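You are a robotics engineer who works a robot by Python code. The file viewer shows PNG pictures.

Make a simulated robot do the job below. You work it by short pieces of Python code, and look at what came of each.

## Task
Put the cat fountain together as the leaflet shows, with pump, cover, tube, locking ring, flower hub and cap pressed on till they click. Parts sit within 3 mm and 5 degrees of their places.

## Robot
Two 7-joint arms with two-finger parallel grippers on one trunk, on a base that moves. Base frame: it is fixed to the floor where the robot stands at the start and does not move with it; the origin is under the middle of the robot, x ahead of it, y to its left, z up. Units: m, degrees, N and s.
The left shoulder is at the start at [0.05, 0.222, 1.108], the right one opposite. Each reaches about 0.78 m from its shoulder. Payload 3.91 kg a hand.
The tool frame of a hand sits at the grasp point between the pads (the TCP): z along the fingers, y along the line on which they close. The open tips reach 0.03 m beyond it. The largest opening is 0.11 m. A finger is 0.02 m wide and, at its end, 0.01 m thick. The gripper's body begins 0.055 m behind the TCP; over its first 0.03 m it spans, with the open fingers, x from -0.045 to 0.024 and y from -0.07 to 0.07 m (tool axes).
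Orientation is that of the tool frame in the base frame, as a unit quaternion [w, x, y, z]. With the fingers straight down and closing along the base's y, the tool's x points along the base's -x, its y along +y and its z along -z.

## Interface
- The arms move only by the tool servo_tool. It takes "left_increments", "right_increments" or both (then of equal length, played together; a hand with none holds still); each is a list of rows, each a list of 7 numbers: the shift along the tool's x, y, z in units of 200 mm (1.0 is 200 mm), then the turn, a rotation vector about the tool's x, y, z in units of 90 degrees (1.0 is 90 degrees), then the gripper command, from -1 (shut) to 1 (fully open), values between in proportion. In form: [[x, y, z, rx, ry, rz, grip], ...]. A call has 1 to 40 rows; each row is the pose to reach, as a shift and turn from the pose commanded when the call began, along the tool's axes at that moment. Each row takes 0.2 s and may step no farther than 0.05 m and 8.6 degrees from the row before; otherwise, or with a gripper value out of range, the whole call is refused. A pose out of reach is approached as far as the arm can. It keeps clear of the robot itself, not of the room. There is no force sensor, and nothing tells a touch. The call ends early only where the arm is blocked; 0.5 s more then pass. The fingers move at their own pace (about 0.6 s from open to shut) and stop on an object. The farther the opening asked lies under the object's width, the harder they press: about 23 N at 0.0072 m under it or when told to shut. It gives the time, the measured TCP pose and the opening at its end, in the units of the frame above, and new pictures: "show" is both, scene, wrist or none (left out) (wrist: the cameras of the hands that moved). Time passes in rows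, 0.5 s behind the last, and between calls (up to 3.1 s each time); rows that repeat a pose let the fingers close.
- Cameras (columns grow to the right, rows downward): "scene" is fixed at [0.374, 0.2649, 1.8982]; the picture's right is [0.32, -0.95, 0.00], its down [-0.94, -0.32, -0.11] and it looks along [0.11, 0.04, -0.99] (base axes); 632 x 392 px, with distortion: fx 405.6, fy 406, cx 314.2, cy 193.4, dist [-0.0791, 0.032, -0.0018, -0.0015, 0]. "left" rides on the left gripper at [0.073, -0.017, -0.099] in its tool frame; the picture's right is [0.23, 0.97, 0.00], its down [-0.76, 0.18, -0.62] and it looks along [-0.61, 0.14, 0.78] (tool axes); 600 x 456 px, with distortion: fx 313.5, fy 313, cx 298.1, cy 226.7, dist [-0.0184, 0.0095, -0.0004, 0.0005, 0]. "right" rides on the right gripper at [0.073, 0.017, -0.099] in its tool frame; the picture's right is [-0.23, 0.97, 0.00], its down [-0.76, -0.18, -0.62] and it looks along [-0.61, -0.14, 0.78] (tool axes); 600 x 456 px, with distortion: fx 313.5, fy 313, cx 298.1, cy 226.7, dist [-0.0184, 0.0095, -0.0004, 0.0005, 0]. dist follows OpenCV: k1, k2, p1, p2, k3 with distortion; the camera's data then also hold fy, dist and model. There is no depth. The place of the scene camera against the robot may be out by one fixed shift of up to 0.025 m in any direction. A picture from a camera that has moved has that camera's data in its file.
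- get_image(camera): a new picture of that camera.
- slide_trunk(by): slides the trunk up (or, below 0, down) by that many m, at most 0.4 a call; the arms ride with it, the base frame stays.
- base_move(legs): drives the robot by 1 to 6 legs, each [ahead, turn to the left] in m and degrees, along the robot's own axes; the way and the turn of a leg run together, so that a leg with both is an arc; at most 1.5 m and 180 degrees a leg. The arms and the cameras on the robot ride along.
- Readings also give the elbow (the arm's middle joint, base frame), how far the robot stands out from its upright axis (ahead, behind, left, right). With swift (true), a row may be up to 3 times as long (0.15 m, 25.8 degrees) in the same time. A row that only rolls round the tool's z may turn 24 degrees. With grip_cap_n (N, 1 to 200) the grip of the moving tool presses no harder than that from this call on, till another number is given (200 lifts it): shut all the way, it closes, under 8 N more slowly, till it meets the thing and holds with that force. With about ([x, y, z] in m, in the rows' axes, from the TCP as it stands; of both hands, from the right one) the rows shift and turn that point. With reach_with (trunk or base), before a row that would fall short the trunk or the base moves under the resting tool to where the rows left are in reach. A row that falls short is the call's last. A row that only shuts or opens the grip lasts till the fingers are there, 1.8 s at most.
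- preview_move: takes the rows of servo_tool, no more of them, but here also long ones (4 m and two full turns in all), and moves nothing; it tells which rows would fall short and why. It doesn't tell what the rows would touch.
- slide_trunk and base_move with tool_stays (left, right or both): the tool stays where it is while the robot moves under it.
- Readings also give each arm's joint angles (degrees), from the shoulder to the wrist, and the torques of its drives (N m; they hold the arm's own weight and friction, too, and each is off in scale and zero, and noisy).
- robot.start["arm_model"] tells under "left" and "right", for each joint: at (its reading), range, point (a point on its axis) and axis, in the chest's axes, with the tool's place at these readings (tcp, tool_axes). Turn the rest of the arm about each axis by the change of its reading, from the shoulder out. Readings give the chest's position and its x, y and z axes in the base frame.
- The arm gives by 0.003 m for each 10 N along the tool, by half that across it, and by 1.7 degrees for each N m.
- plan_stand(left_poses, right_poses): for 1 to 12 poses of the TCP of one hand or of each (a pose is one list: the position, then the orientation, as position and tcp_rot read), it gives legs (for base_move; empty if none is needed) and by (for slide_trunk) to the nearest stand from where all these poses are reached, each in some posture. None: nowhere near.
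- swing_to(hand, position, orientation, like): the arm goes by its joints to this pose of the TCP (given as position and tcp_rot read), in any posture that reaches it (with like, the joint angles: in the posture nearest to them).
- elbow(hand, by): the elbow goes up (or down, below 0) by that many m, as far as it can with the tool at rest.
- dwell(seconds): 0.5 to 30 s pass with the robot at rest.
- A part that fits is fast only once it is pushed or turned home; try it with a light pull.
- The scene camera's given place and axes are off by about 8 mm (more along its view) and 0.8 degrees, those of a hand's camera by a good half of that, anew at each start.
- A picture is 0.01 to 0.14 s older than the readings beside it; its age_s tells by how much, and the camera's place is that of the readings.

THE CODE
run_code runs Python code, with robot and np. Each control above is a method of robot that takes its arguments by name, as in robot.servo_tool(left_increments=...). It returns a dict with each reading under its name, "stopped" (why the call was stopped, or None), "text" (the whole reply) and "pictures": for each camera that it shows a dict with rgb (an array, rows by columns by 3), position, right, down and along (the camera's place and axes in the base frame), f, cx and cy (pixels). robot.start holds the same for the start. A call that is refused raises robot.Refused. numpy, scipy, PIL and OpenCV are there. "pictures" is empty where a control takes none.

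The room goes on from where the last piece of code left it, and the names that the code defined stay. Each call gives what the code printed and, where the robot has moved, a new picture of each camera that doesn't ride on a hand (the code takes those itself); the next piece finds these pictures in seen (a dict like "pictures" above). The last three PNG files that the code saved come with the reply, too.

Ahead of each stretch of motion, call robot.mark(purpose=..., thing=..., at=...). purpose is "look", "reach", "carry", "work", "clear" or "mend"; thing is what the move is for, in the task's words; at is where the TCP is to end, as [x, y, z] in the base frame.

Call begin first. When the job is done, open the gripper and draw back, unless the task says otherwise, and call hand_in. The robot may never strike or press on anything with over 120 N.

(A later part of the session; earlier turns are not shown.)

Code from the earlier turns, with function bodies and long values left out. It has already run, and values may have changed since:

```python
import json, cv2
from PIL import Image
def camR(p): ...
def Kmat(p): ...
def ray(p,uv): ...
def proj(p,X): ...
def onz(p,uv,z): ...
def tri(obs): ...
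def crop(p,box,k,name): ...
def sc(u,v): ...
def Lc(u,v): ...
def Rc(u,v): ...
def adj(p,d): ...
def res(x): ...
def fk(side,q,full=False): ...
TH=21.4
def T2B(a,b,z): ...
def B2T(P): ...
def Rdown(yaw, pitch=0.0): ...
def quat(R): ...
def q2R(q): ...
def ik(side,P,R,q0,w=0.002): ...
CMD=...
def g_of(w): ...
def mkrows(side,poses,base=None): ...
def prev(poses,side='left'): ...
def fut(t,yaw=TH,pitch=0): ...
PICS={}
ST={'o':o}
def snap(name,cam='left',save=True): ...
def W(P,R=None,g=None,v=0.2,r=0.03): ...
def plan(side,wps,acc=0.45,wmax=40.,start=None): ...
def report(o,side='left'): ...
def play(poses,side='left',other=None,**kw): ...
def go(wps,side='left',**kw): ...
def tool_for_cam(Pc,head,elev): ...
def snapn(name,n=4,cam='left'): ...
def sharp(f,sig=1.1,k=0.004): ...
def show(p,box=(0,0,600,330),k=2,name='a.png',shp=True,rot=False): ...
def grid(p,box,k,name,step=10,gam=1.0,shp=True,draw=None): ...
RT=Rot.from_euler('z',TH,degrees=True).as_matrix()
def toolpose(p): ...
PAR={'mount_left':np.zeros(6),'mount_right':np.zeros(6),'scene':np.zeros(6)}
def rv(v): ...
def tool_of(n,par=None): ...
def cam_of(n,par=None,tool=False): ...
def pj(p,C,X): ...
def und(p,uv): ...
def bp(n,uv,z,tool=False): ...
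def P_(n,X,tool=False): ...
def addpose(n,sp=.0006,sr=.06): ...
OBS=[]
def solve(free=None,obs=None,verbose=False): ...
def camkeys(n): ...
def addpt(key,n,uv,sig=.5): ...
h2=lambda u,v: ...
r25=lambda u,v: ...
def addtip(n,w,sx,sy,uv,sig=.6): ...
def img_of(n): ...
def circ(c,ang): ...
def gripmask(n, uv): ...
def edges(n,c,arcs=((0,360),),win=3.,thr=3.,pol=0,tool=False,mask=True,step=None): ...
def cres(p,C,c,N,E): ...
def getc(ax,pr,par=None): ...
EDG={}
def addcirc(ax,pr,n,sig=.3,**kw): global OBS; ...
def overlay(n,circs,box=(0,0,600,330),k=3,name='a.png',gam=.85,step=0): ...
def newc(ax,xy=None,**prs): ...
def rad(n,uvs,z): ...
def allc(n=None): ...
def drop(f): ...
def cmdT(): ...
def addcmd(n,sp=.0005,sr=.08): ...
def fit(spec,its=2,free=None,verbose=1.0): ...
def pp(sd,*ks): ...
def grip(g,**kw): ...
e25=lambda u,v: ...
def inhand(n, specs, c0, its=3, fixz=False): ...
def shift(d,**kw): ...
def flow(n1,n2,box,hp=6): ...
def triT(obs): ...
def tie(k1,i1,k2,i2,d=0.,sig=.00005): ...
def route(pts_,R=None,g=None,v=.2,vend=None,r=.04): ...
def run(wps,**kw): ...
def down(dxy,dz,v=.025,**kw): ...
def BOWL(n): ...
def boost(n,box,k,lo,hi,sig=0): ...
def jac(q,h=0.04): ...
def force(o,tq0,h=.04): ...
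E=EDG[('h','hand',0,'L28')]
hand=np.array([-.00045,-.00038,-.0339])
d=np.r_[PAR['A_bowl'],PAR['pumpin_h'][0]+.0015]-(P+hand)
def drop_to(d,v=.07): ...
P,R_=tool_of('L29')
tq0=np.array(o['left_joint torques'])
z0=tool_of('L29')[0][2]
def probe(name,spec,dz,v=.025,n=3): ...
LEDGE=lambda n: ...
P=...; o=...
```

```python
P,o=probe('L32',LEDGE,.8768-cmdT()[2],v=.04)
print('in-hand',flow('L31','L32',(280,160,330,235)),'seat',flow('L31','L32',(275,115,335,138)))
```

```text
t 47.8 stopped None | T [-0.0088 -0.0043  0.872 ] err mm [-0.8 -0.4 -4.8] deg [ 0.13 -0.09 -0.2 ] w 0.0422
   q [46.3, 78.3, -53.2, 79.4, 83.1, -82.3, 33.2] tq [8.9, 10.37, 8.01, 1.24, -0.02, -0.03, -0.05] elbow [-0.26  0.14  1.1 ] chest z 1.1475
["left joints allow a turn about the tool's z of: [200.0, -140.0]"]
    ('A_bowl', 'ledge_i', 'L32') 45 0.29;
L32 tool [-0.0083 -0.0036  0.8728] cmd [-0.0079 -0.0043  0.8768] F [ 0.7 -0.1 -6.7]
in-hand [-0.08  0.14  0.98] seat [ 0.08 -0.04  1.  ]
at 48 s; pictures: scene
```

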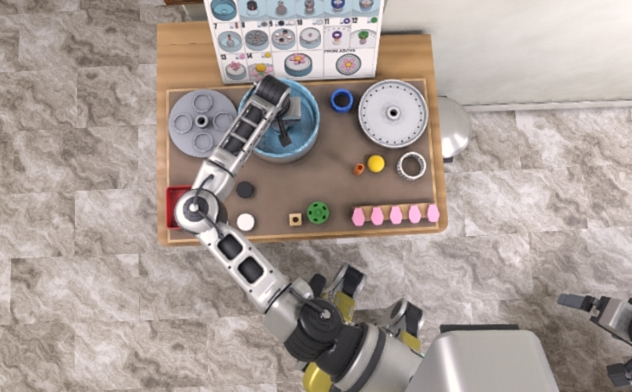

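```python
def contact_tie(n1,k1,n2,k2,sig=.0002,d=0.):
    OBS.append((['pose_'+n1,'pose_'+n2,k1,k2],lambda par:np.array([((tool_of(n1,par)[0][2]-par[k1][0])-(tool_of(n2,par)[0][2]-par[k2][0])-d)/sig]),('ct',n1,n2)))
contact_tie('L27','mat','L32','pumpin_s'); contact_tie('L26','mat','L32','pumpin_s')
sd=solve(); pp(sd,'mat','pumpin_s','pumpin_h','seat_o','A_bowl','A_blue','blue_o','blue_i','A_lid','white_t','mount_left')
for z in (.822,.826,.83): print('lid',rad('L3',[r25(1205,560),r25(1300,452),r25(1450,472),r25(1270,750),r25(1345,820)],z),rad('R1',[h2(890,250),h2(1060,167),h2(1155,250),h2(1075,378)],z))
a_,b_,_=cmdT(); sa,sb=PAR['A_blue']; R25=Rdown(TH+25)
robot.mark(purpose='clear',thing='cover',at=list(map(float,T2B(a_,b_,.95))))
o=grip(g_of(.056))
robot.mark(purpose='reach',thing='blue sleeve',at=list(map(float,T2B(sa,sb,.847))))
o=run([W(T2B(a_,b_,.955),r=.03),W(T2B(sa,sb,.955),R25,g=g_of(.074),r=.04),W(T2B(sa,sb,.905))])
p=snapn('L33',5); addcmd('L33')
overlay('L33',[getc('A_blue','blue_o'),getc('A_blue','blue_i'),getc('A_bowl','bowl_ro'),getc('A_lid','lid_hi')],k=2.5);
```

```text
mat [811.1   0. ] [0.9 1. ]
pumpin_s [838.2  21.7] [0.9 0. ]
pumpin_h [844.1   7.1] [0.9 0. ]
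seat_o [822.6  27.5] [0.9 0.1]
A_bowl [-8.1 -3.7] [0.5 0.2]
A_blue [  52.7 -171.7] [1.7 0.8]
blue_o [835.3  29.3] [2.1 0.4]
blue_i [834.9  22.4] [2.  0.2]
A_lid [   9.9 -307.2] [0.9 0.7]
white_t [821.6  22.4] [0.9 0. ]
mount_left [ 5.8 -3.5 -1.   0.9 -6.5  4.4] [0.4 0.2 0.8 0.7 0.7 0.7]
lid [ 0.0073 -0.3254  0.822   0.1088] [ 0.0189 -0.3083  0.822   0.1003]
lid [ 0.0048 -0.3215  0.826   0.1074] [ 0.0155 -0.3088  0.826   0.0993]
lid [ 0.0024 -0.3177  0.83    0.1059] [ 0.0121 -0.3092  0.83    0.0983]
t 48.5 stopped None | T [-0.0074 -0.004   0.8771] err mm [0.4 0.4 0.3] deg [ 0.13 -0.09 -0.2 ] w 0.0564
   q [46.6, 78.2, -53.0, 79.3, 83.1, -82.7, 33.0] tq [7.88, 8.09, 6.11, 0.75, -0.01, -0.07, -0.1] elbow [-0.26  0.14  1.11] chest z 1.148
["left joints allow a turn about the tool's z of: [200.0, -140.0]"]
t 51.2 stopped None | T [ 0.0535 -0.1708  0.9051] err mm [0.4 1.1 0.1] deg [0.   0.   0.27] w 0.0734
   q [67.3, 45.8, -53.8, 54.0, 65.7, -95.9, 61.5] tq [13.32, 4.18, 4.86, 3.05, 0.07, 0.04, -0.06] elbow [-0.19 -0.01  1.07] chest z 1.1469
["left joints allow a turn about the tool's z of: [230.0, -110.0]"]
at 51 s; pictures: scene, a.png
```

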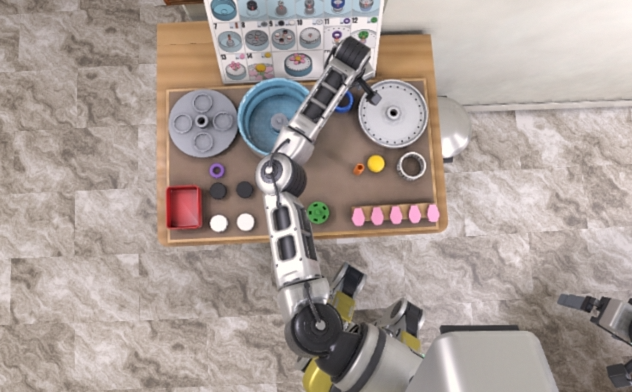

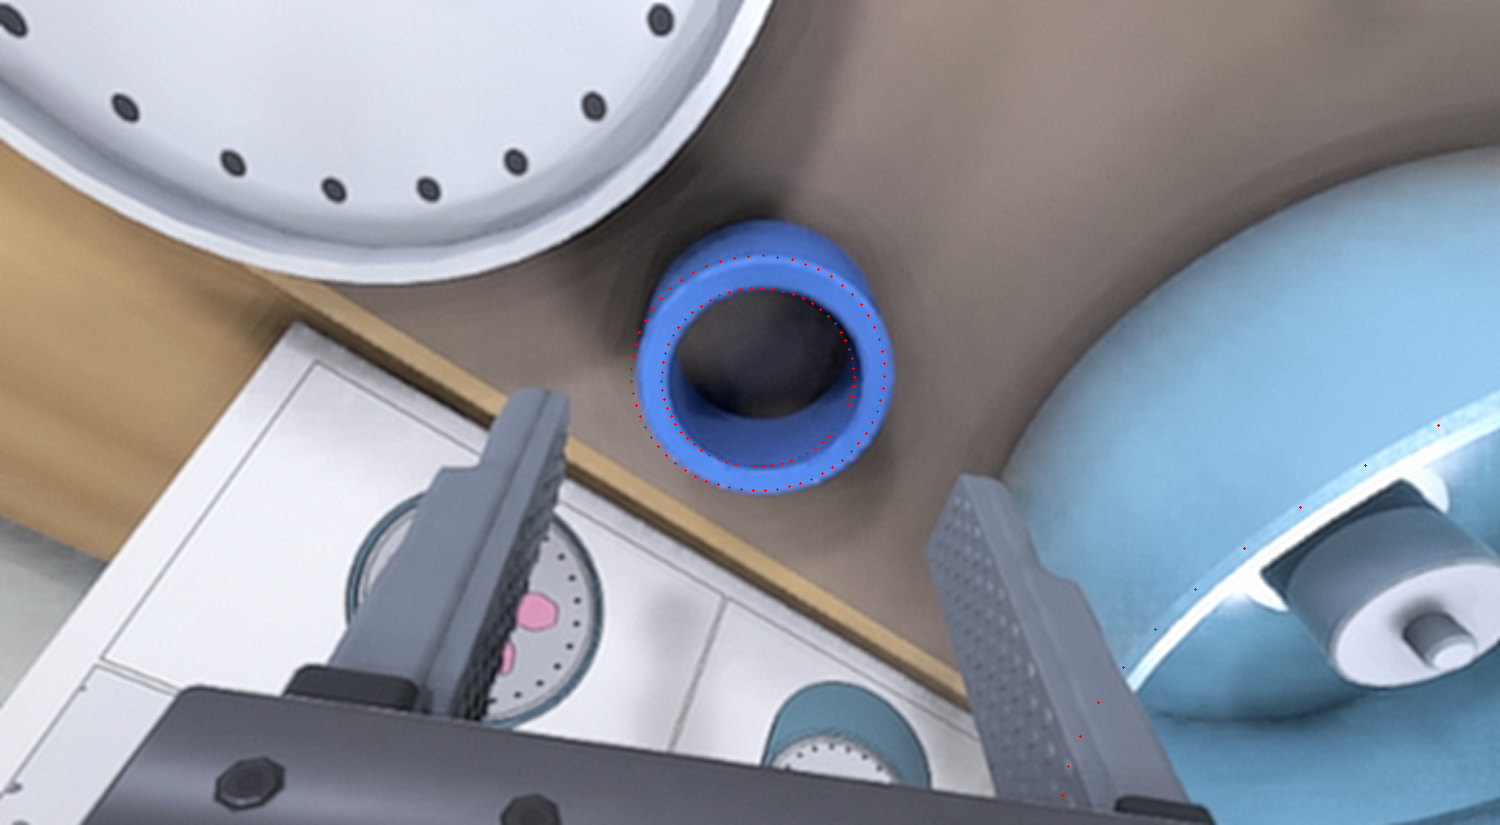

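```python
PAR['blue_ob']=np.array([.8111,.0295]); PAR['blue_ib']=np.array([.8111,.0225]); tie('blue_ob',0,'mat',0,sig=.0002); tie('blue_ib',0,'mat',0,sig=.0002); tie('blue_ib',1,'blue_i',1,sig=.0002); tie('blue_ob',1,'blue_o',1,sig=.0003)
PAR['A_blue']=PAR['A_blue']+[0,.001]
PAR['lid_r']=np.array([.830,.098]); 
def rot(arcs,y): return tuple((a+y,b+y) for a,b in arcs)
sd=fit([('A_blue','blue_o','L33',dict(arcs=rot(((-100,100),),25),win=4,pol=-1)),('A_blue','blue_i','L33',dict(win=4,pol=1)),('A_blue','blue_ob','L33',dict(arcs=rot(((135,225),),25),win=4,thr=2)),('A_blue','blue_ib','L33',dict(arcs=rot(((-45,45),),25),win=4,thr=2,pol=1)),
 ('A_lid','lid_r','L33',dict(arcs=((20,110),),win=8,pol=-1)),('A_lid','lid_r','R1',dict(arcs=((0,120),),win=4,pol=-1)),('A_lid','lid_r','L3',dict(arcs=((0,80),),win=4,pol=-1)),('A_lid','lid_r','R0',dict(arcs=((-90,-30),(30,90)),win=3,pol=-1))],its=3)
pp(sd,'A_blue','blue_o','blue_i','blue_ob','blue_ib','mat','A_lid','lid_r','lid_hi','pose_L33','mount_left','A_bowl')
overlay('L33',[getc('A_blue',k) for k in ('blue_o','blue_i','blue_ob','blue_ib')],box=(240,80,375,205),k=8,gam=.7);
grid(PICS['L33'],(490,180,600,290),9,'b.png',draw=[(P_('L33',circ(np.r_[PAR['A_bowl'],z,r_],np.arange(0,360,8.))),(255,0,0)) for z,r_ in ((.8382,.0218),(.8595,.0218),(.8685,.0055))]);
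```

```text
('A_blue', 'blue_o', 'L33') 67 0.27;    ('A_blue', 'blue_i', 'L33') 95 0.23;    ('A_blue', 'blue_ob', 'L33') 29 3.35;    ('A_blue', 'blue_ib', 'L33') 22 0.55;    ('A_lid', 'lid_r', 'L33') 27 0.25;    ('A_lid', 'lid_r', 'R1') 29 0.3;    ('A_lid', 'lid_r', 'L3') 27 0.25;    ('A_lid', 'lid_r', 'R0') 16 0.63;
A_blue [  50.9 -170.8] [0.5 0.3]
blue_o [837.5  29.2] [0.9 0.1]
blue_i [837.4  22.4] [0.8 0.1]
blue_ob [811.2  29.1] [0.9 0.1]
blue_ib [811.1  22.6] [0.9 0.2]
mat [811.1   0. ] [0.8 1. ]
A_lid [   9.4 -307.1] [0.5 0.4]
lid_r [834.   93.7] [0.9 0.2]
lid_hi [836.2   9.8] [0.9 0.1]
pose_L33 [-0.1  0.2 -0.6 -0.3  0.3 -0.2] [0.3 0.3 0.3 0.8 0.8 0.8]
mount_left [ 5.8 -3.5 -1.1  0.7 -6.7  4.5] [0.4 0.2 0.8 0.7 0.6 0.7]
A_bowl [-8.  -3.7] [0.4 0.2]
at 51 s; pictures: a.png, b.png
```

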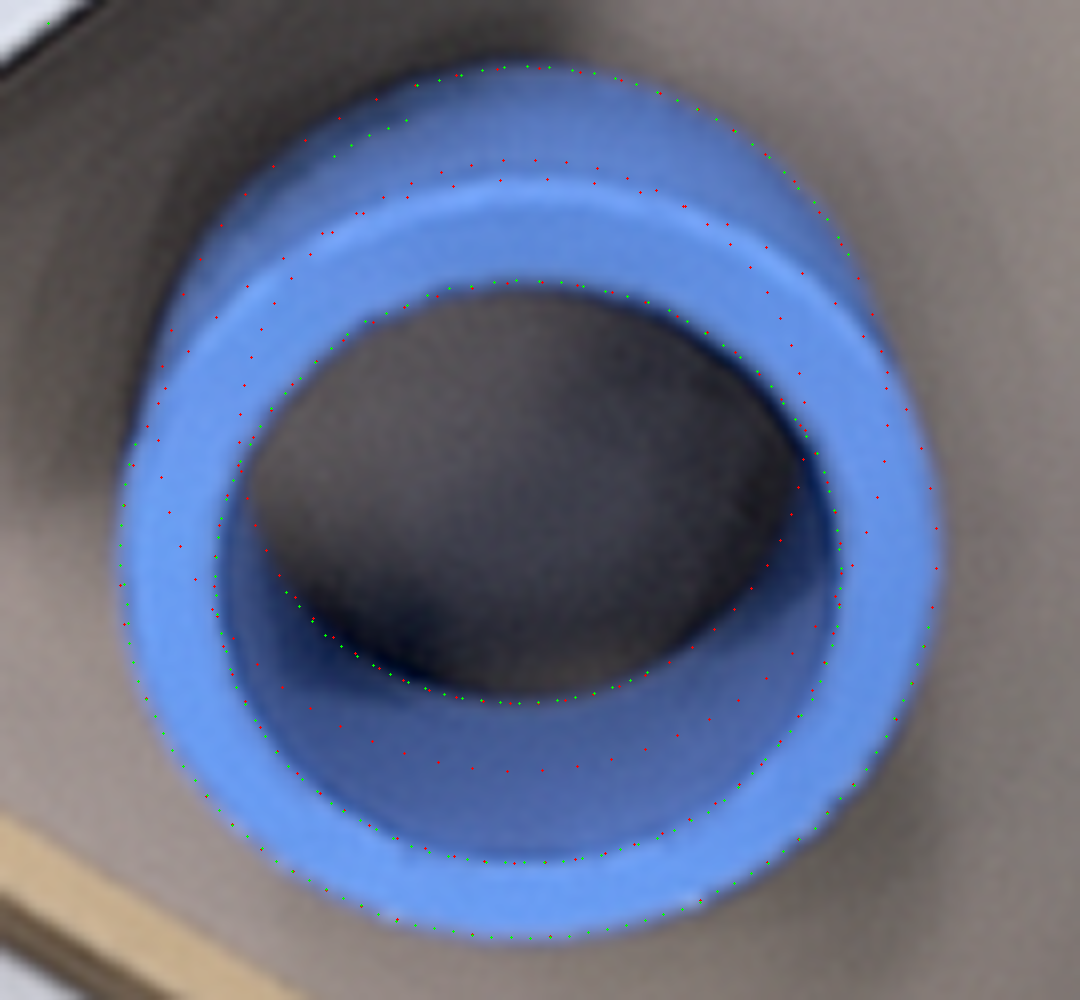

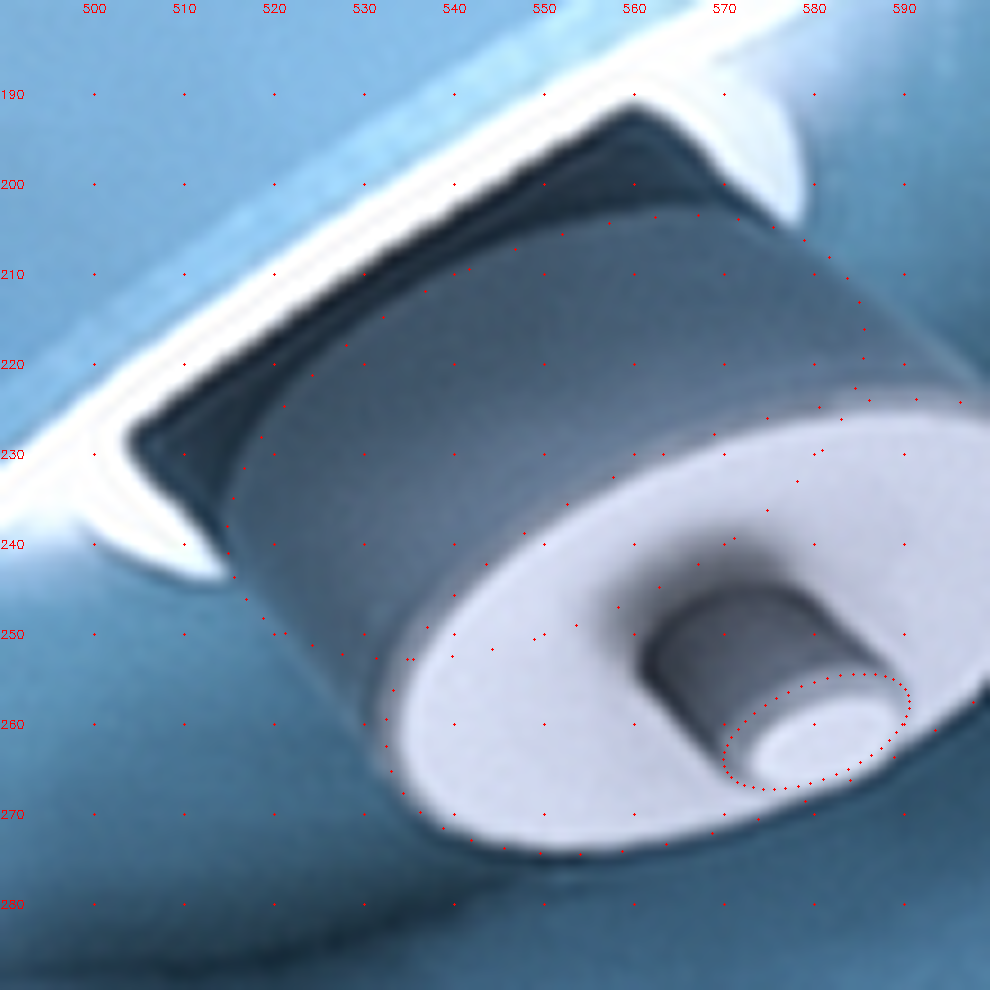

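```python
drop(lambda l:l==('c','A_blue','blue_ob','L33')); addcirc('A_blue','blue_ob','L33',arcs=rot(((135,190),),25),win=2,thr=2); solve()
P,_=tool_of('L33'); d=np.r_[PAR['A_blue'],.849]-P; print(d)
o=drop_to(d,v=.1)
C_=CMD['left'][0]; R_c=CMD['left'][1]
o=grip(-1.)
p=snapn('L34',4); addcmd('L34')
assert 0.05<o['left_width']<0.062
ab,bb=PAR['A_bowl']; a_,b_,_=cmdT()
robot.mark(purpose='carry',thing='blue sleeve',at=list(map(float,T2B(ab,bb,.8605))))
o=run([W(T2B(a_,b_,.962),r=.025),W(T2B(ab,bb,.962),r=.03),W(T2B(ab,bb,.917))])
p=snapn('L35',5); addcmd('L35')
def BOWL(n,y=0): return [('A_bowl','ledge_i',n,dict(arcs=rot(((70,140),(225,290)),y),win=3.5,thr=1.5)),('A_bowl','bowl_ro',n,dict(arcs=rot(((50,150),(215,310)),y),win=4,pol=-1))]
sd=fit(BOWL('L35',25),its=3)
pp(sd,'A_bowl','pose_L35','mount_left')
Image.fromarray(np.hstack([grid(PICS['L34'],(230,110,380,270),5,None,gam=.8),overlay('L35',[np.r_[PAR['A_bowl'],.8595,.0218],getc('A_bowl','pumpin_s')],box=(230,110,380,270),k=5,gam=.8,name=None)])).save('a.png')
```

```text
[-0.0023  0.     -0.0554]
t 52.7 stopped None | T [ 0.0493 -0.1708  0.8481] err mm [-1.3  0.4 -1.5] deg [ 0.15 -0.06  0.01] w 0.0734
   q [61.6, 44.2, -53.7, 51.6, 64.7, -89.3, 60.6] tq [12.63, 4.62, 4.84, 2.44, 0.05, 0.1, -0.08] elbow [-0.2  -0.02  1.05] chest z 1.1469
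["left joints allow a turn about the tool's z of: [230.0, -110.0]"]
t 53.6 stopped None | T [ 0.0495 -0.1706  0.8479] err mm [-1.2  0.6 -1.7] deg [ 0.15 -0.06  0.01] w 0.0564
   q [61.6, 44.2, -53.7, 51.6, 64.7, -89.3, 60.6] tq [13.06, 4.29, 4.72, 2.41, 0.02, -0.01, -0.05] elbow [-0.2  -0.02  1.05] chest z 1.1469
["left joints allow a turn about the tool's z of: [230.0, -110.0]"]
t 56.5 stopped None | T [-0.0093 -0.0026  0.9169] err mm [-1.6  0.6 -0.1] deg [ 0.15 -0.06  0.01] w 0.0564
   q [47.5, 79.3, -47.3, 81.3, 82.7, -89.6, 58.7] tq [7.43, 9.14, 6.13, 1.25, 0.08, 0.1, -0.09] elbow [-0.26  0.14  1.11] chest z 1.1473
["left joints allow a turn about the tool's z of: [230.0, -110.0]"]
    ('A_bowl', 'ledge_i', 'L35') 42 1.54;    ('A_bowl', 'bowl_ro', 'L35') 41 1.64;
A_bowl [-8.2 -3.7] [0.4 0.2]
pose_L35 [ 0.6 -0.9 -0.4  0.2  0.7 -0.6] [0.2 0.2 0.1 0.8 0.8 0.9]
mount_left [ 5.9 -3.5 -1.2  0.8 -6.7  4.7] [0.4 0.2 0.8 0.7 0.6 0.7]
at 56 s; pictures: scene, a.png
```

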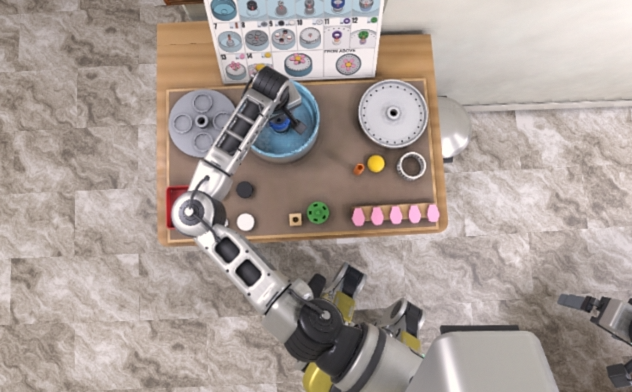

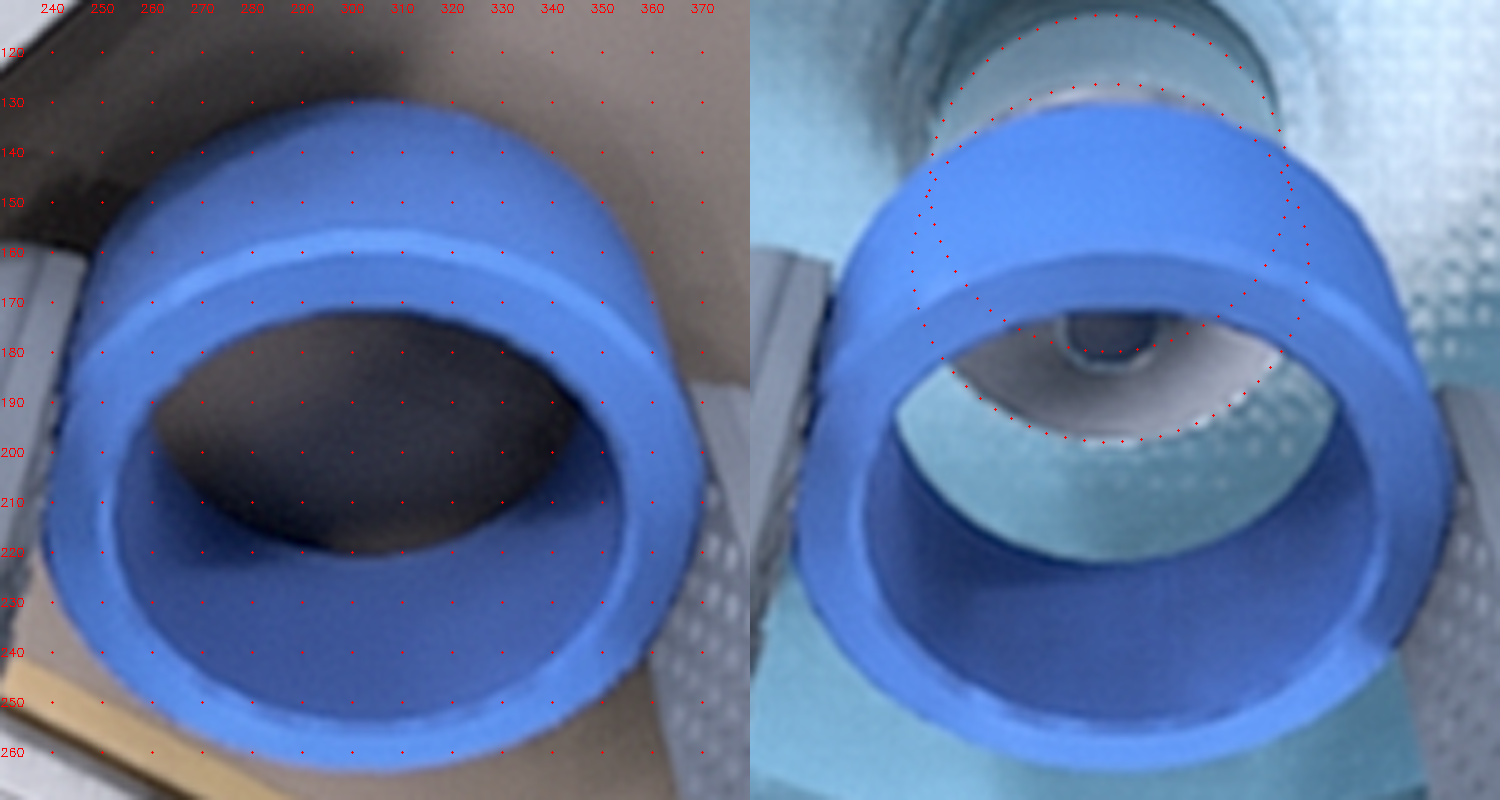

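```python
PAR['covin_t']=np.array([.8595,.0213])
sd=fit([('A_bowl','covin_t','L33',dict(arcs=((10,150),),win=2.5,pol=-1)),('A_bowl','covin_t','L35',dict(arcs=rot(((-50,50),),25),win=2.5,thr=2,mask=False))])
pp(sd,'A_bowl','covin_t','pose_L35')
print(tool_of('L34')[0],tool_of('L35')[0],cmdT())
H=PAR['blue_i'][0]-PAR['mat'][0]
spS=[(H,.0224,dict(arcs=rot(((110,250),),25),pol=0)),(H,.0292,dict(arcs=rot(((-50,50),),25))),(0,.0225,dict(arcs=rot(((-55,55),),25))),(0,.0291,dict(arcs=rot(((115,160),(205,245)),25)))]
h0=PAR['mat'][0]-tool_of('L34')[0][2]
for dh in (-.001,0,.001): c=inhand('L35',spS,[0,0,h0+dh],fixz=True)
c=inhand('L35',spS,[0,0,h0])
P,_=tool_of('L35')
overlay('L35',[np.r_[P+c+[0,0,h],r_] for h,r_,_ in spS],box=(230,110,380,270),k=7,gam=.8);
```

```text
('A_bowl', 'covin_t', 'L33') 23 0.31;    ('A_bowl', 'covin_t', 'L35') 27 1.68;
A_bowl [-8.2 -3.7] [0.4 0.2]
covin_t [859.4  21.7] [0.9 0.3]
pose_L35 [ 0.6 -0.9 -0.5  0.3  0.8 -0.6] [0.2 0.2 0.1 0.8 0.8 0.9]
[ 0.05   -0.1709  0.8487] [-0.0085 -0.0029  0.9161] [-0.008  -0.0037  0.917 ]
in hand mm [  1.91   0.95 -38.49] rms 2.0 [45, 34, 32, 29]
in hand mm [  1.53   0.59 -37.5 ] rms 1.35 [45, 34, 32, 29]
in hand mm [  1.07   0.22 -36.5 ] rms 1.02 [46, 34, 33, 29]
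in hand mm [  1.09   0.24 -36.54] rms 1.04 [46, 34, 33, 29]
at 56 s; pictures: a.png
```

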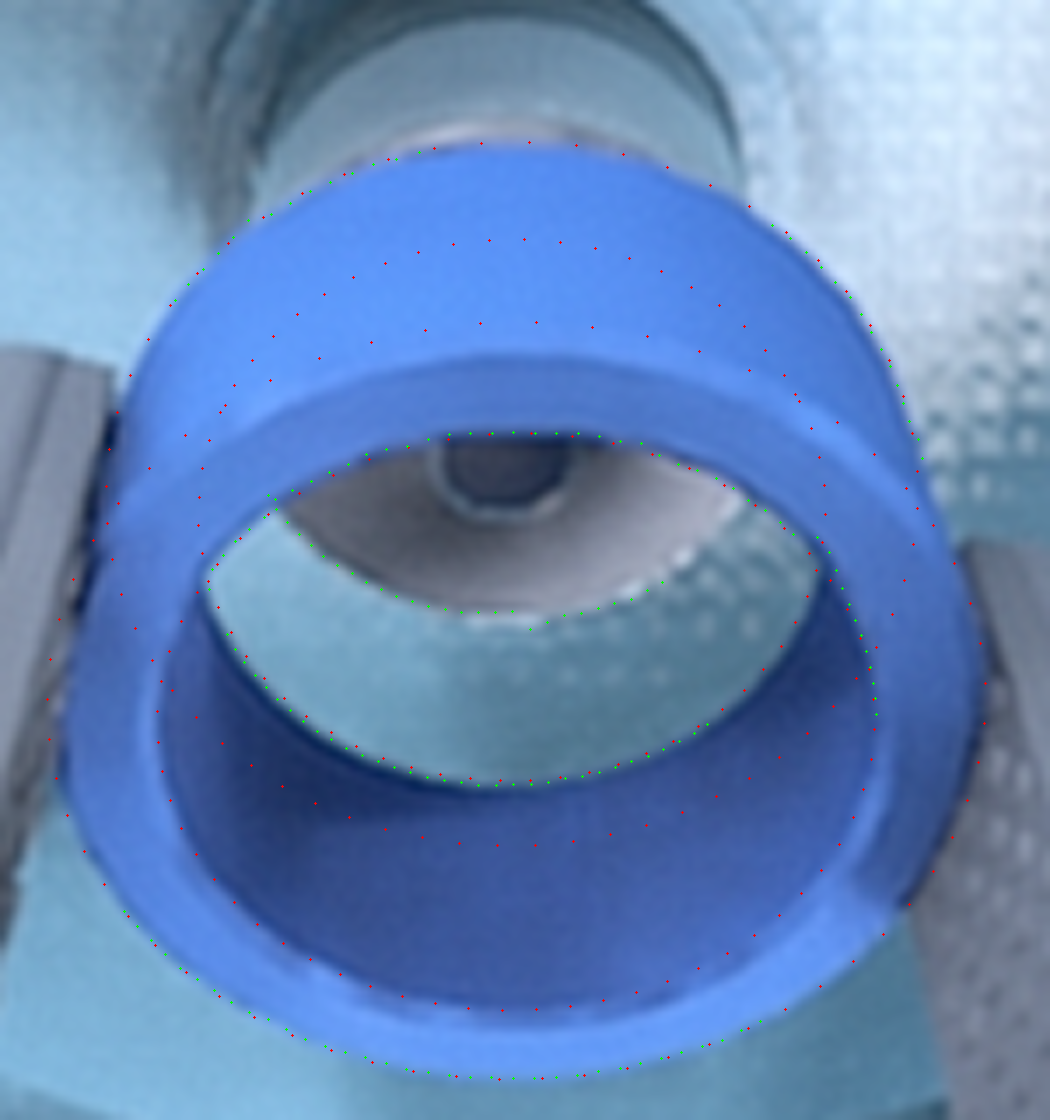

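```python
hand=np.array([.00135,.00045,-.037]); tq0=np.array(o['left_joint torques'])
d=np.r_[PAR['A_bowl'],.8555]-(P+hand); print(d)
o=drop_to(d,v=.04)
LEDGE=lambda n,y=25:[('A_bowl','ledge_i',n,dict(arcs=rot(((70,140),(225,290)),y),win=4,thr=1.5))]
def check(name,spec,n=3,h=.04):
    snapn(name,n); addpose(name,sp=.001,sr=.1); fit(spec(name),free=['pose_'+name],its=3); P=tool_of(name)[0]; F=force(ST['o'],tq0,h)[0]
    print(name,'tool',P,'cmd',cmdT(),'F',F); return P,F
P,F=check('L36',LEDGE)
if P[2]-cmdT()[2]<.0012 and F[2]<4:
    o=shift([0,0,PAR['seat_o'][0]-.0005-(P[2]+hand[2])],v=.04)
    P,F=check('L37',LEDGE)
    print('in-hand',flow('L35','L37',(250,200,365,262)))
    overlay('L37',[getc('A_bowl','covin_t'),np.r_[PAR['A_bowl'],PAR['seat_o'][0],.0292]],box=(230,110,380,270),k=7,gam=.8)
```

```text
[-0.0011 -0.0013 -0.0236]
t 57.6 stopped None | T [-0.0089 -0.0027  0.8932] err mm [-0.7  2.2 -0.2] deg [ 0.15 -0.06  0.01] w 0.0564
   q [45.1, 78.5, -48.3, 80.6, 82.3, -86.3, 58.8] tq [7.07, 8.84, 6.44, 0.99, -0.04, 0.13, -0.07] elbow [-0.26  0.14  1.1 ] chest z 1.1473
["left joints allow a turn about the tool's z of: [230.0, -110.0]"]
    ('A_bowl', 'ledge_i', 'L36') 41 1.63;
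L36 tool [-0.009  -0.0049  0.893 ] cmd [-0.0091 -0.005   0.8934] F [-0.4 -0.3  0.4]
t 59.0 stopped None | T [-0.0094 -0.0046  0.861 ] err mm [-0.5  0.3  1.2] deg [ 0.15 -0.06  0.01] w 0.0564
   q [46.8, 77.9, -55.5, 79.0, 83.2, -80.7, 58.5] tq [6.23, 8.09, 5.35, 1.05, 0.04, 0.49, -0.07] elbow [-0.26  0.14  1.1 ] chest z 1.1453
["left joints allow a turn about the tool's z of: [230.0, -110.0]"]
    ('A_bowl', 'ledge_i', 'L37') 42 2.21;
L37 tool [-0.0099 -0.0046  0.8613] cmd [-0.0091 -0.005   0.8598] F [-1.5  0.7  4.5]
in-hand [-12.     5.89   0.23]
at 59 s; pictures: scene, a.png
```

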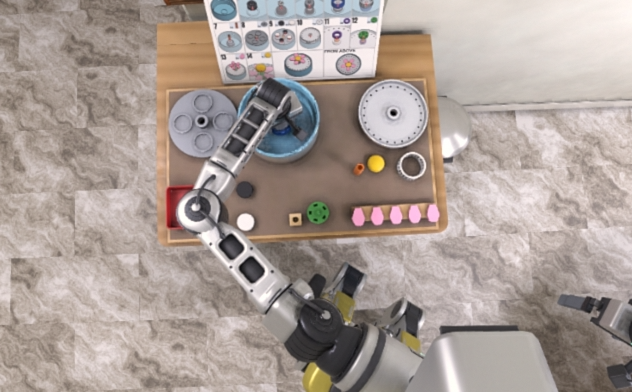

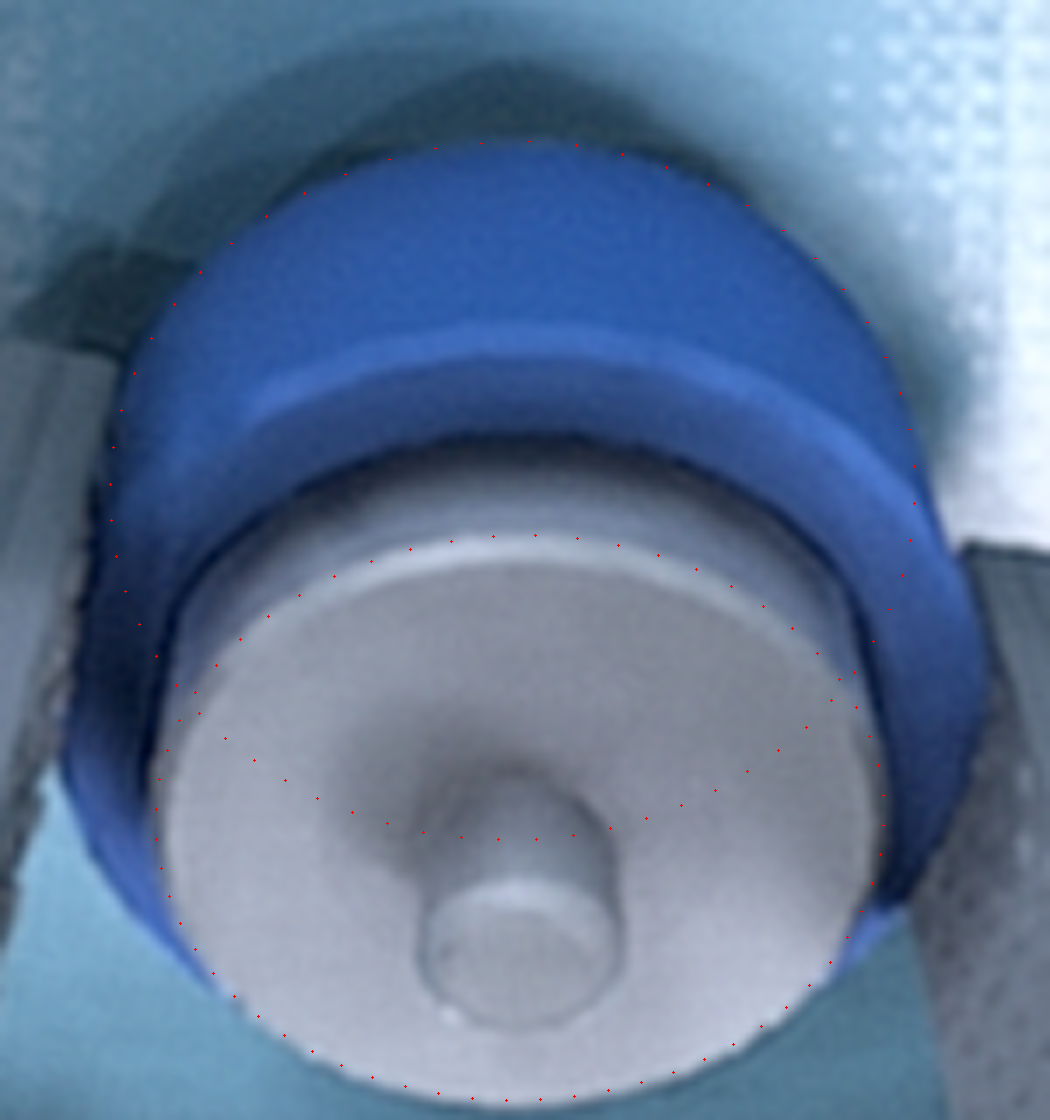

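```python
sd=fit([('A_bowl','covin_t','L37',dict(arcs=rot(((-55,55),),25),win=2.5,thr=2,mask=False))]); pp(sd,'A_bowl','covin_t','A_cage','cage_o')
a_,b_,_=cmdT(); ga,gb=-.1385,-.3445
robot.mark(purpose='clear',thing='blue sleeve',at=list(map(float,T2B(a_,b_,.95))))
o=grip(g_of(.072))
robot.mark(purpose='reach',thing='white cage',at=list(map(float,T2B(ga,gb,.856))))
o=run([W(T2B(a_,b_,.96),r=.03),W(T2B(ga,gb,.96),Rdown(TH+10),g=g_of(.086),r=.04),W(T2B(ga,gb,.912))])
p=snapn('L38',5); addcmd('L38')
overlay('L38',[getc('A_cage','cage_o')],k=2.5);
```

```text
('A_bowl', 'covin_t', 'L37') 36 0.27;
A_bowl [-8.2 -3.7] [0.4 0.2]
covin_t [859.9  21.5] [0.8 0.2]
A_cage [-136.6 -345.2] [0.9 0.5]
cage_o [847.7  34.7] [1.4 0.2]
t 59.5 stopped None | T [-0.01   -0.0031  0.8593] err mm [-1.6  1.5 -0.5] deg [ 0.15 -0.06  0.01] w 0.0725
   q [46.6, 77.9, -55.5, 79.0, 83.2, -80.4, 58.6] tq [7.17, 8.87, 6.38, 1.18, 0.01, 0.03, -0.06] elbow [-0.26  0.14  1.1 ] chest z 1.1451
["left joints allow a turn about the tool's z of: [230.0, -110.0]"]
t 63.1 stopped None | T [-0.1389 -0.3447  0.911 ] err mm [-0.3 -0.3 -1. ] deg [ 0.03 -0.11  0.18] w 0.0851
   q [67.4, 36.6, -66.1, 91.1, 72.0, -99.8, 93.7] tq [12.5, 1.22, 5.97, 1.78, -0.02, -0.05, -0.11] elbow [-0.19 -0.06  1.06] chest z 1.1477
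["left joints allow a turn about the tool's z of: [260.0, -80.0]"]
at 63 s; pictures: scene, a.png
```

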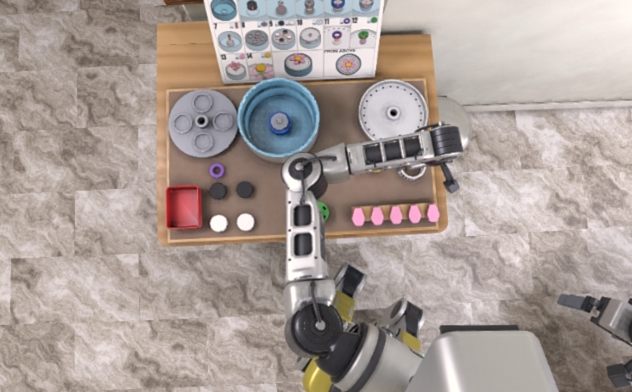

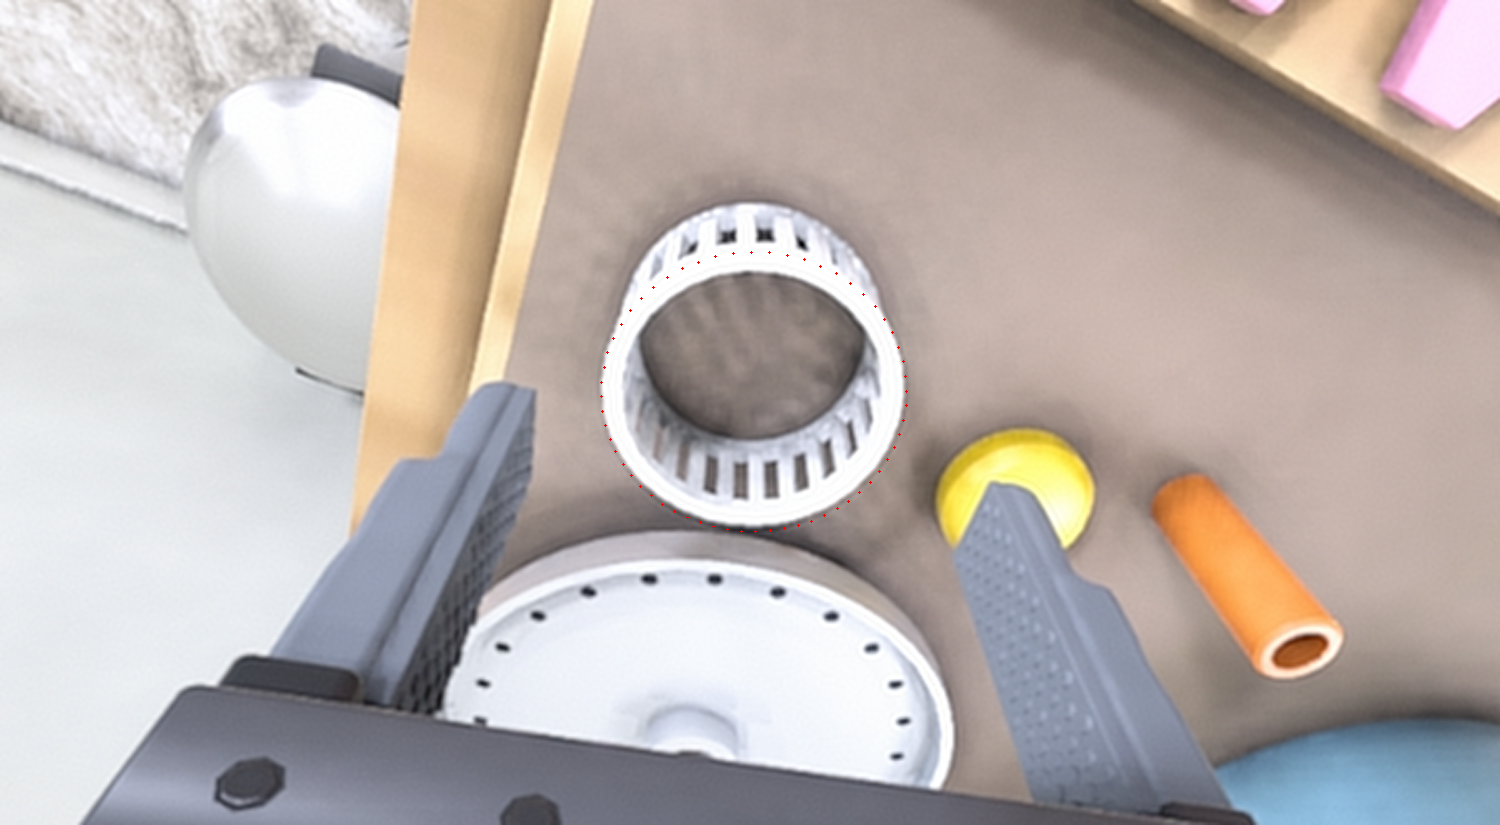

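```python
PAR['cage_i']=np.array([.847,.030]); PAR['cage_ob']=np.array([.8111,.0345]); PAR['cage_ib']=np.array([.8111,.030])
tie('cage_i',0,'cage_o',0,sig=.0003); tie('cage_ob',0,'mat',0,sig=.0002); tie('cage_ib',0,'mat',0,sig=.0002); tie('cage_ib',1,'cage_i',1,sig=.0002); tie('cage_ob',1,'cage_o',1,sig=.0002)
print(triT([('L25',e25(888,754)),('L38',e25(1300,651)),('L1',h2(394,403))]))
X=triT([('L25',e25(888,754)),('L38',e25(1300,651)),('L1',h2(394,403))])[0]
newc('A_tube',X,tube_i=(X[2],.0063),tube_o=(X[2],.0096),tube_b=(.8111,.0095)); tie('tube_b',0,'mat',0,sig=.0002); tie('tube_o',0,'tube_i',0,sig=.0003); tie('tube_b',1,'tube_o',1,sig=.0002)
newc('A_cap',(-.1245,-.2545),cap_b=(.8111,.0213)); tie('cap_b',0,'mat',0,sig=.0002)
sd=fit([('A_cage','cage_o','L38',dict(arcs=rot(((-95,95),),10),win=4,pol=-1)),('A_cage','cage_i','L38',dict(arcs=rot(((125,235),),10),win=4,pol=1)),('A_cage','cage_ob','L38',dict(arcs=rot(((130,230),),10),win=4,pol=-1)),('A_cage','cage_ib','L38',dict(arcs=rot(((-60,60),),10),win=4,pol=1)),
('A_cage','cage_o','L25',dict(arcs=((-130,-10),),win=4,pol=-1)),
('A_tube','tube_i','L38',dict(win=2,pol=1)),('A_tube','tube_i','L25',dict(win=2,pol=1)),('A_tube','tube_o','L38',dict(arcs=((-10,130),),win=2.5)),('A_tube','tube_o','L25',dict(arcs=((-50,90),),win=2.5)),('A_tube','tube_b','L38',dict(arcs=((170,310),),win=3)),('A_tube','tube_b','L25',dict(arcs=((130,270),),win=3)),('A_tube','tube_b','L26',dict(arcs=((130,270),),win=3)),
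('A_cap','cap_b','L38',dict(arcs=((160,300),),win=4)),('A_cap','cap_b','L25',dict(arcs=((115,245),),win=4)),('A_cap','cap_b','L26',dict(arcs=((115,245),),win=4)),('A_lid','lid_r','L38',dict(arcs=((55,100),),win=3,pol=-1))],its=3)
pp(sd,'A_cage','cage_o','cage_i','cage_ob','cage_ib','A_tube','tube_i','tube_o','tube_b','A_cap','cap_b','mat','pose_L38','mount_left')
overlay('L38',[getc('A_cage',k) for k in ('cage_o','cage_i','cage_ob','cage_ib')]+[getc('A_tube',k) for k in ('tube_i','tube_o','tube_b')]+[getc('A_cap','cap_b')],box=(230,70,550,285),k=4,gam=1.5);
```

```text
(array([-0.1405, -0.2022,  0.8745]), [[0.5, -1.1], [-0.3, 0.9], [-0.2, 0.2]])
    ('A_cage', 'cage_o', 'L38') 64 0.21;    ('A_cage', 'cage_i', 'L38') 37 0.26;    ('A_cage', 'cage_ob', 'L38') 34 0.51;    ('A_cage', 'cage_ib', 'L38') 38 0.43;    ('A_cage', 'cage_o', 'L25') 32 0.32;    ('A_tube', 'tube_i', 'L38') 23 0.43;    ('A_tube', 'tube_i', 'L25') 8 0.35;    ('A_tube', 'tube_o', 'L38') 14 0.41;    ('A_tube', 'tube_b', 'L38') 12 0.8;    ('A_tube', 'tube_b', 'L25') 9 1.0;    ('A_tube', 'tube_b', 'L26') 12 4.89;    ('A_cap', 'cap_b', 'L38') 26 1.1;    ('A_cap', 'cap_b', 'L25') 21 3.4;    ('A_cap', 'cap_b', 'L26') 25 0.41;
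A_cage [-136.5 -345.2] [0.5 0.3]
cage_o [847.1  34.4] [0.8 0.1]
cage_i [847.2  30.1] [0.9 0.1]
cage_ob [811.2  34.4] [0.8 0.1]
cage_ib [811.1  30.1] [0.8 0.1]
A_tube [-141.2 -203.4] [0.4 0.3]
tube_i [876.8   6. ] [0.8 0.1]
tube_o [876.8   9.2] [0.8 0.2]
tube_b [811.3   9.2] [0.8 0.1]
A_cap [-122.9 -254.7] [0.5 0.3]
cap_b [811.1  21.5] [0.8 0.1]
mat [811.2   0. ] [0.8 1. ]
pose_L38 [ 0.3  0.6  0.9  1.4 -1.1 -0.6] [0.3 0.3 0.3 0.8 0.8 0.8]
mount_left [ 6.1 -3.5 -1.4  0.2 -6.9  5.1] [0.4 0.2 0.8 0.6 0.6 0.6]
at 63 s; pictures: a.png
```

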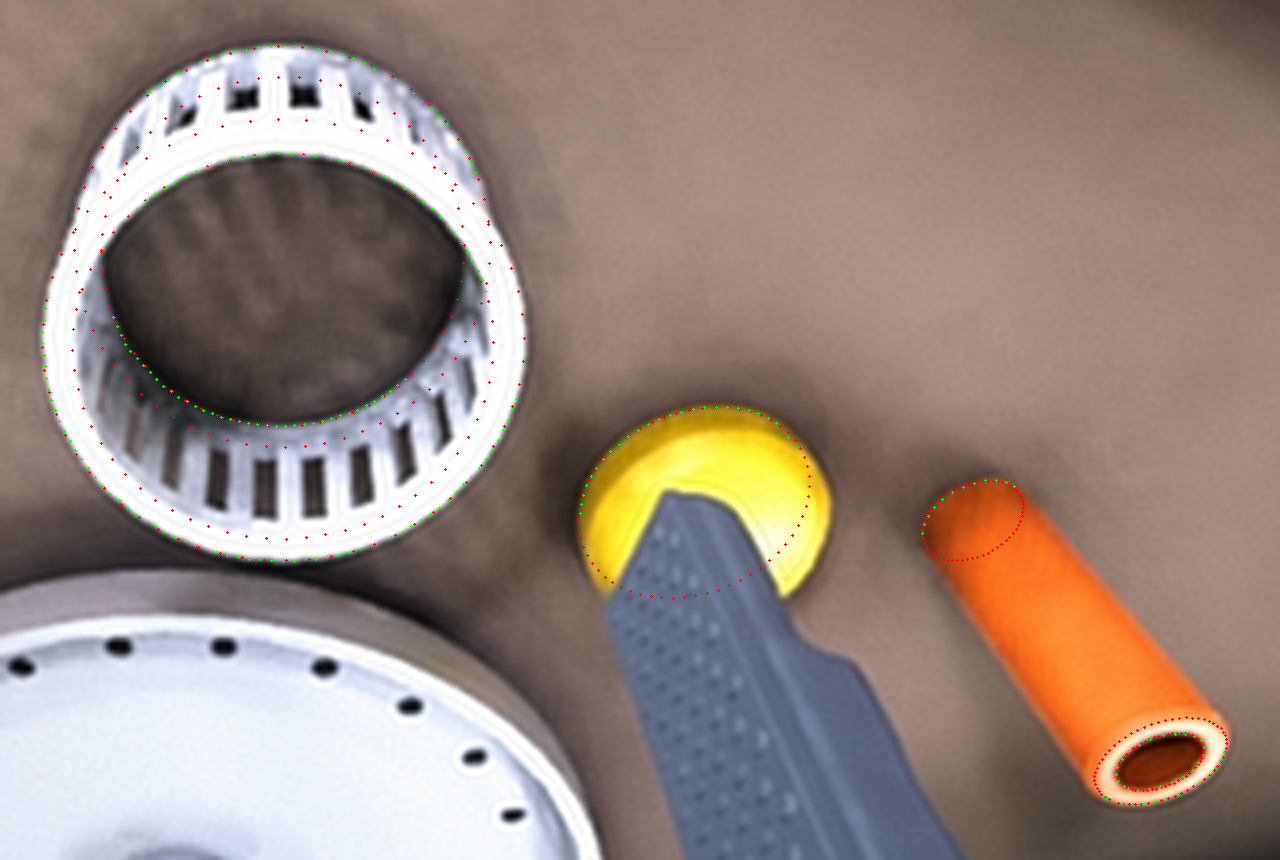

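```python
drop(lambda l:l in [('c','A_tube','tube_b','L26'),('c','A_cap','cap_b','L25')]); solve()
P,_=tool_of('L38'); d=np.r_[PAR['A_cage'],.855]-P; print(d)
o=drop_to(d,v=.1)
o=grip(-1.)
p=snapn('L39',4); addcmd('L39')
assert 0.06<o['left_width']<0.072
ab,bb=PAR['A_bowl']; a_,b_,_=cmdT()
robot.mark(purpose='carry',thing='white cage',at=list(map(float,T2B(ab,bb,.863))))
o=run([W(T2B(a_,b_,.968),r=.04),W(T2B(ab,bb,.968),r=.03),W(T2B(ab,bb,.922))])
p=snapn('L40',5); addcmd('L40')
sd=fit(BOWL('L40',10)+[('A_tube','tube_b','L39',dict(arcs=((170,310),),win=3))],its=3)
pp(sd,'A_bowl','pose_L40'); print(tool_of('L39')[0],tool_of('L40')[0])
H=PAR['cage_o'][0]-PAR['mat'][0]; h0=PAR['mat'][0]-tool_of('L39')[0][2]
spC=[(H,.0301,dict(arcs=rot(((125,235),),10),win=4)),(H,.0344,dict(arcs=rot(((-50,50),),10),win=4)),(0,.0301,dict(arcs=rot(((-50,50),),10),win=4)),(0,.0344,dict(arcs=rot(((130,230),),10),win=4))]
c39=inhand('L39',spC,[0,0,h0]); c=inhand('L40',spC,c39)
P,_=tool_of('L40')
overlay('L40',[np.r_[P+c+[0,0,h],r_] for h,r_,_ in spC]+[getc('A_bowl','covin_t')],box=(215,90,395,280),k=6,gam=1.2);
```

```text
[ 0.0017 -0.001  -0.0565]
t 64.3 stopped None | T [-0.1373 -0.3449  0.8553] err mm [-0.7  0.4 -0.2] deg [-0.11 -0.03  0.03] w 0.0851
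   q [62.5, 35.8, -69.3, 87.7, 67.9, -92.6, 91.8] tq [12.51, 1.82, 5.97, 2.55, -0.04, 0.09, -0.11] elbow [-0.2  -0.07  1.04] chest z 1.149
["left joints allow a turn about the tool's z of: [260.0, -90.0]"]
t 65.3 stopped None | T [-0.1373 -0.3448  0.8555] err mm [-0.7  0.5  0. ] deg [-0.11 -0.03  0.03] w 0.066
   q [62.5, 35.8, -69.3, 87.7, 67.9, -92.6, 91.8] tq [12.55, 1.62, 6.31, 2.5, 0.05, 0.01, -0.08] elbow [-0.2  -0.07  1.04] chest z 1.149
["left joints allow a turn about the tool's z of: [260.0, -90.0]"]
t 68.9 stopped None | T [-0.0083 -0.0015  0.9202] err mm [-0.9  2.1 -1.8] deg [-0.11 -0.03  0.03] w 0.066
   q [60.6, 81.0, -62.4, 81.1, 85.9, -88.0, 43.6] tq [7.53, 6.11, 6.5, 0.72, 0.04, 0.03, -0.1] elbow [-0.26  0.14  1.12] chest z 1.1451
["left joints allow a turn about the tool's z of: [210.0, -120.0]"]
    ('A_bowl', 'ledge_i', 'L40') 40 1.2;    ('A_bowl', 'bowl_ro', 'L40') 41 1.34;    ('A_tube', 'tube_b', 'L39') 14 0.19;
A_bowl [-8.2 -3.7] [0.4 0.2]
pose_L40 [-0.3 -0.7  0.4  0.4 -0.3 -0.1] [0.1 0.1 0.1 0.8 0.9 0.8]
[-0.137 -0.345  0.855] [-0.0081 -0.0021  0.9209]
in hand mm [  0.77  -0.18 -44.21] rms 0.99 [37, 34, 34, 34]
in hand mm [  0.55  -0.16 -43.99] rms 1.79 [37, 34, 25, 34]
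at 69 s; pictures: scene, a.png
```

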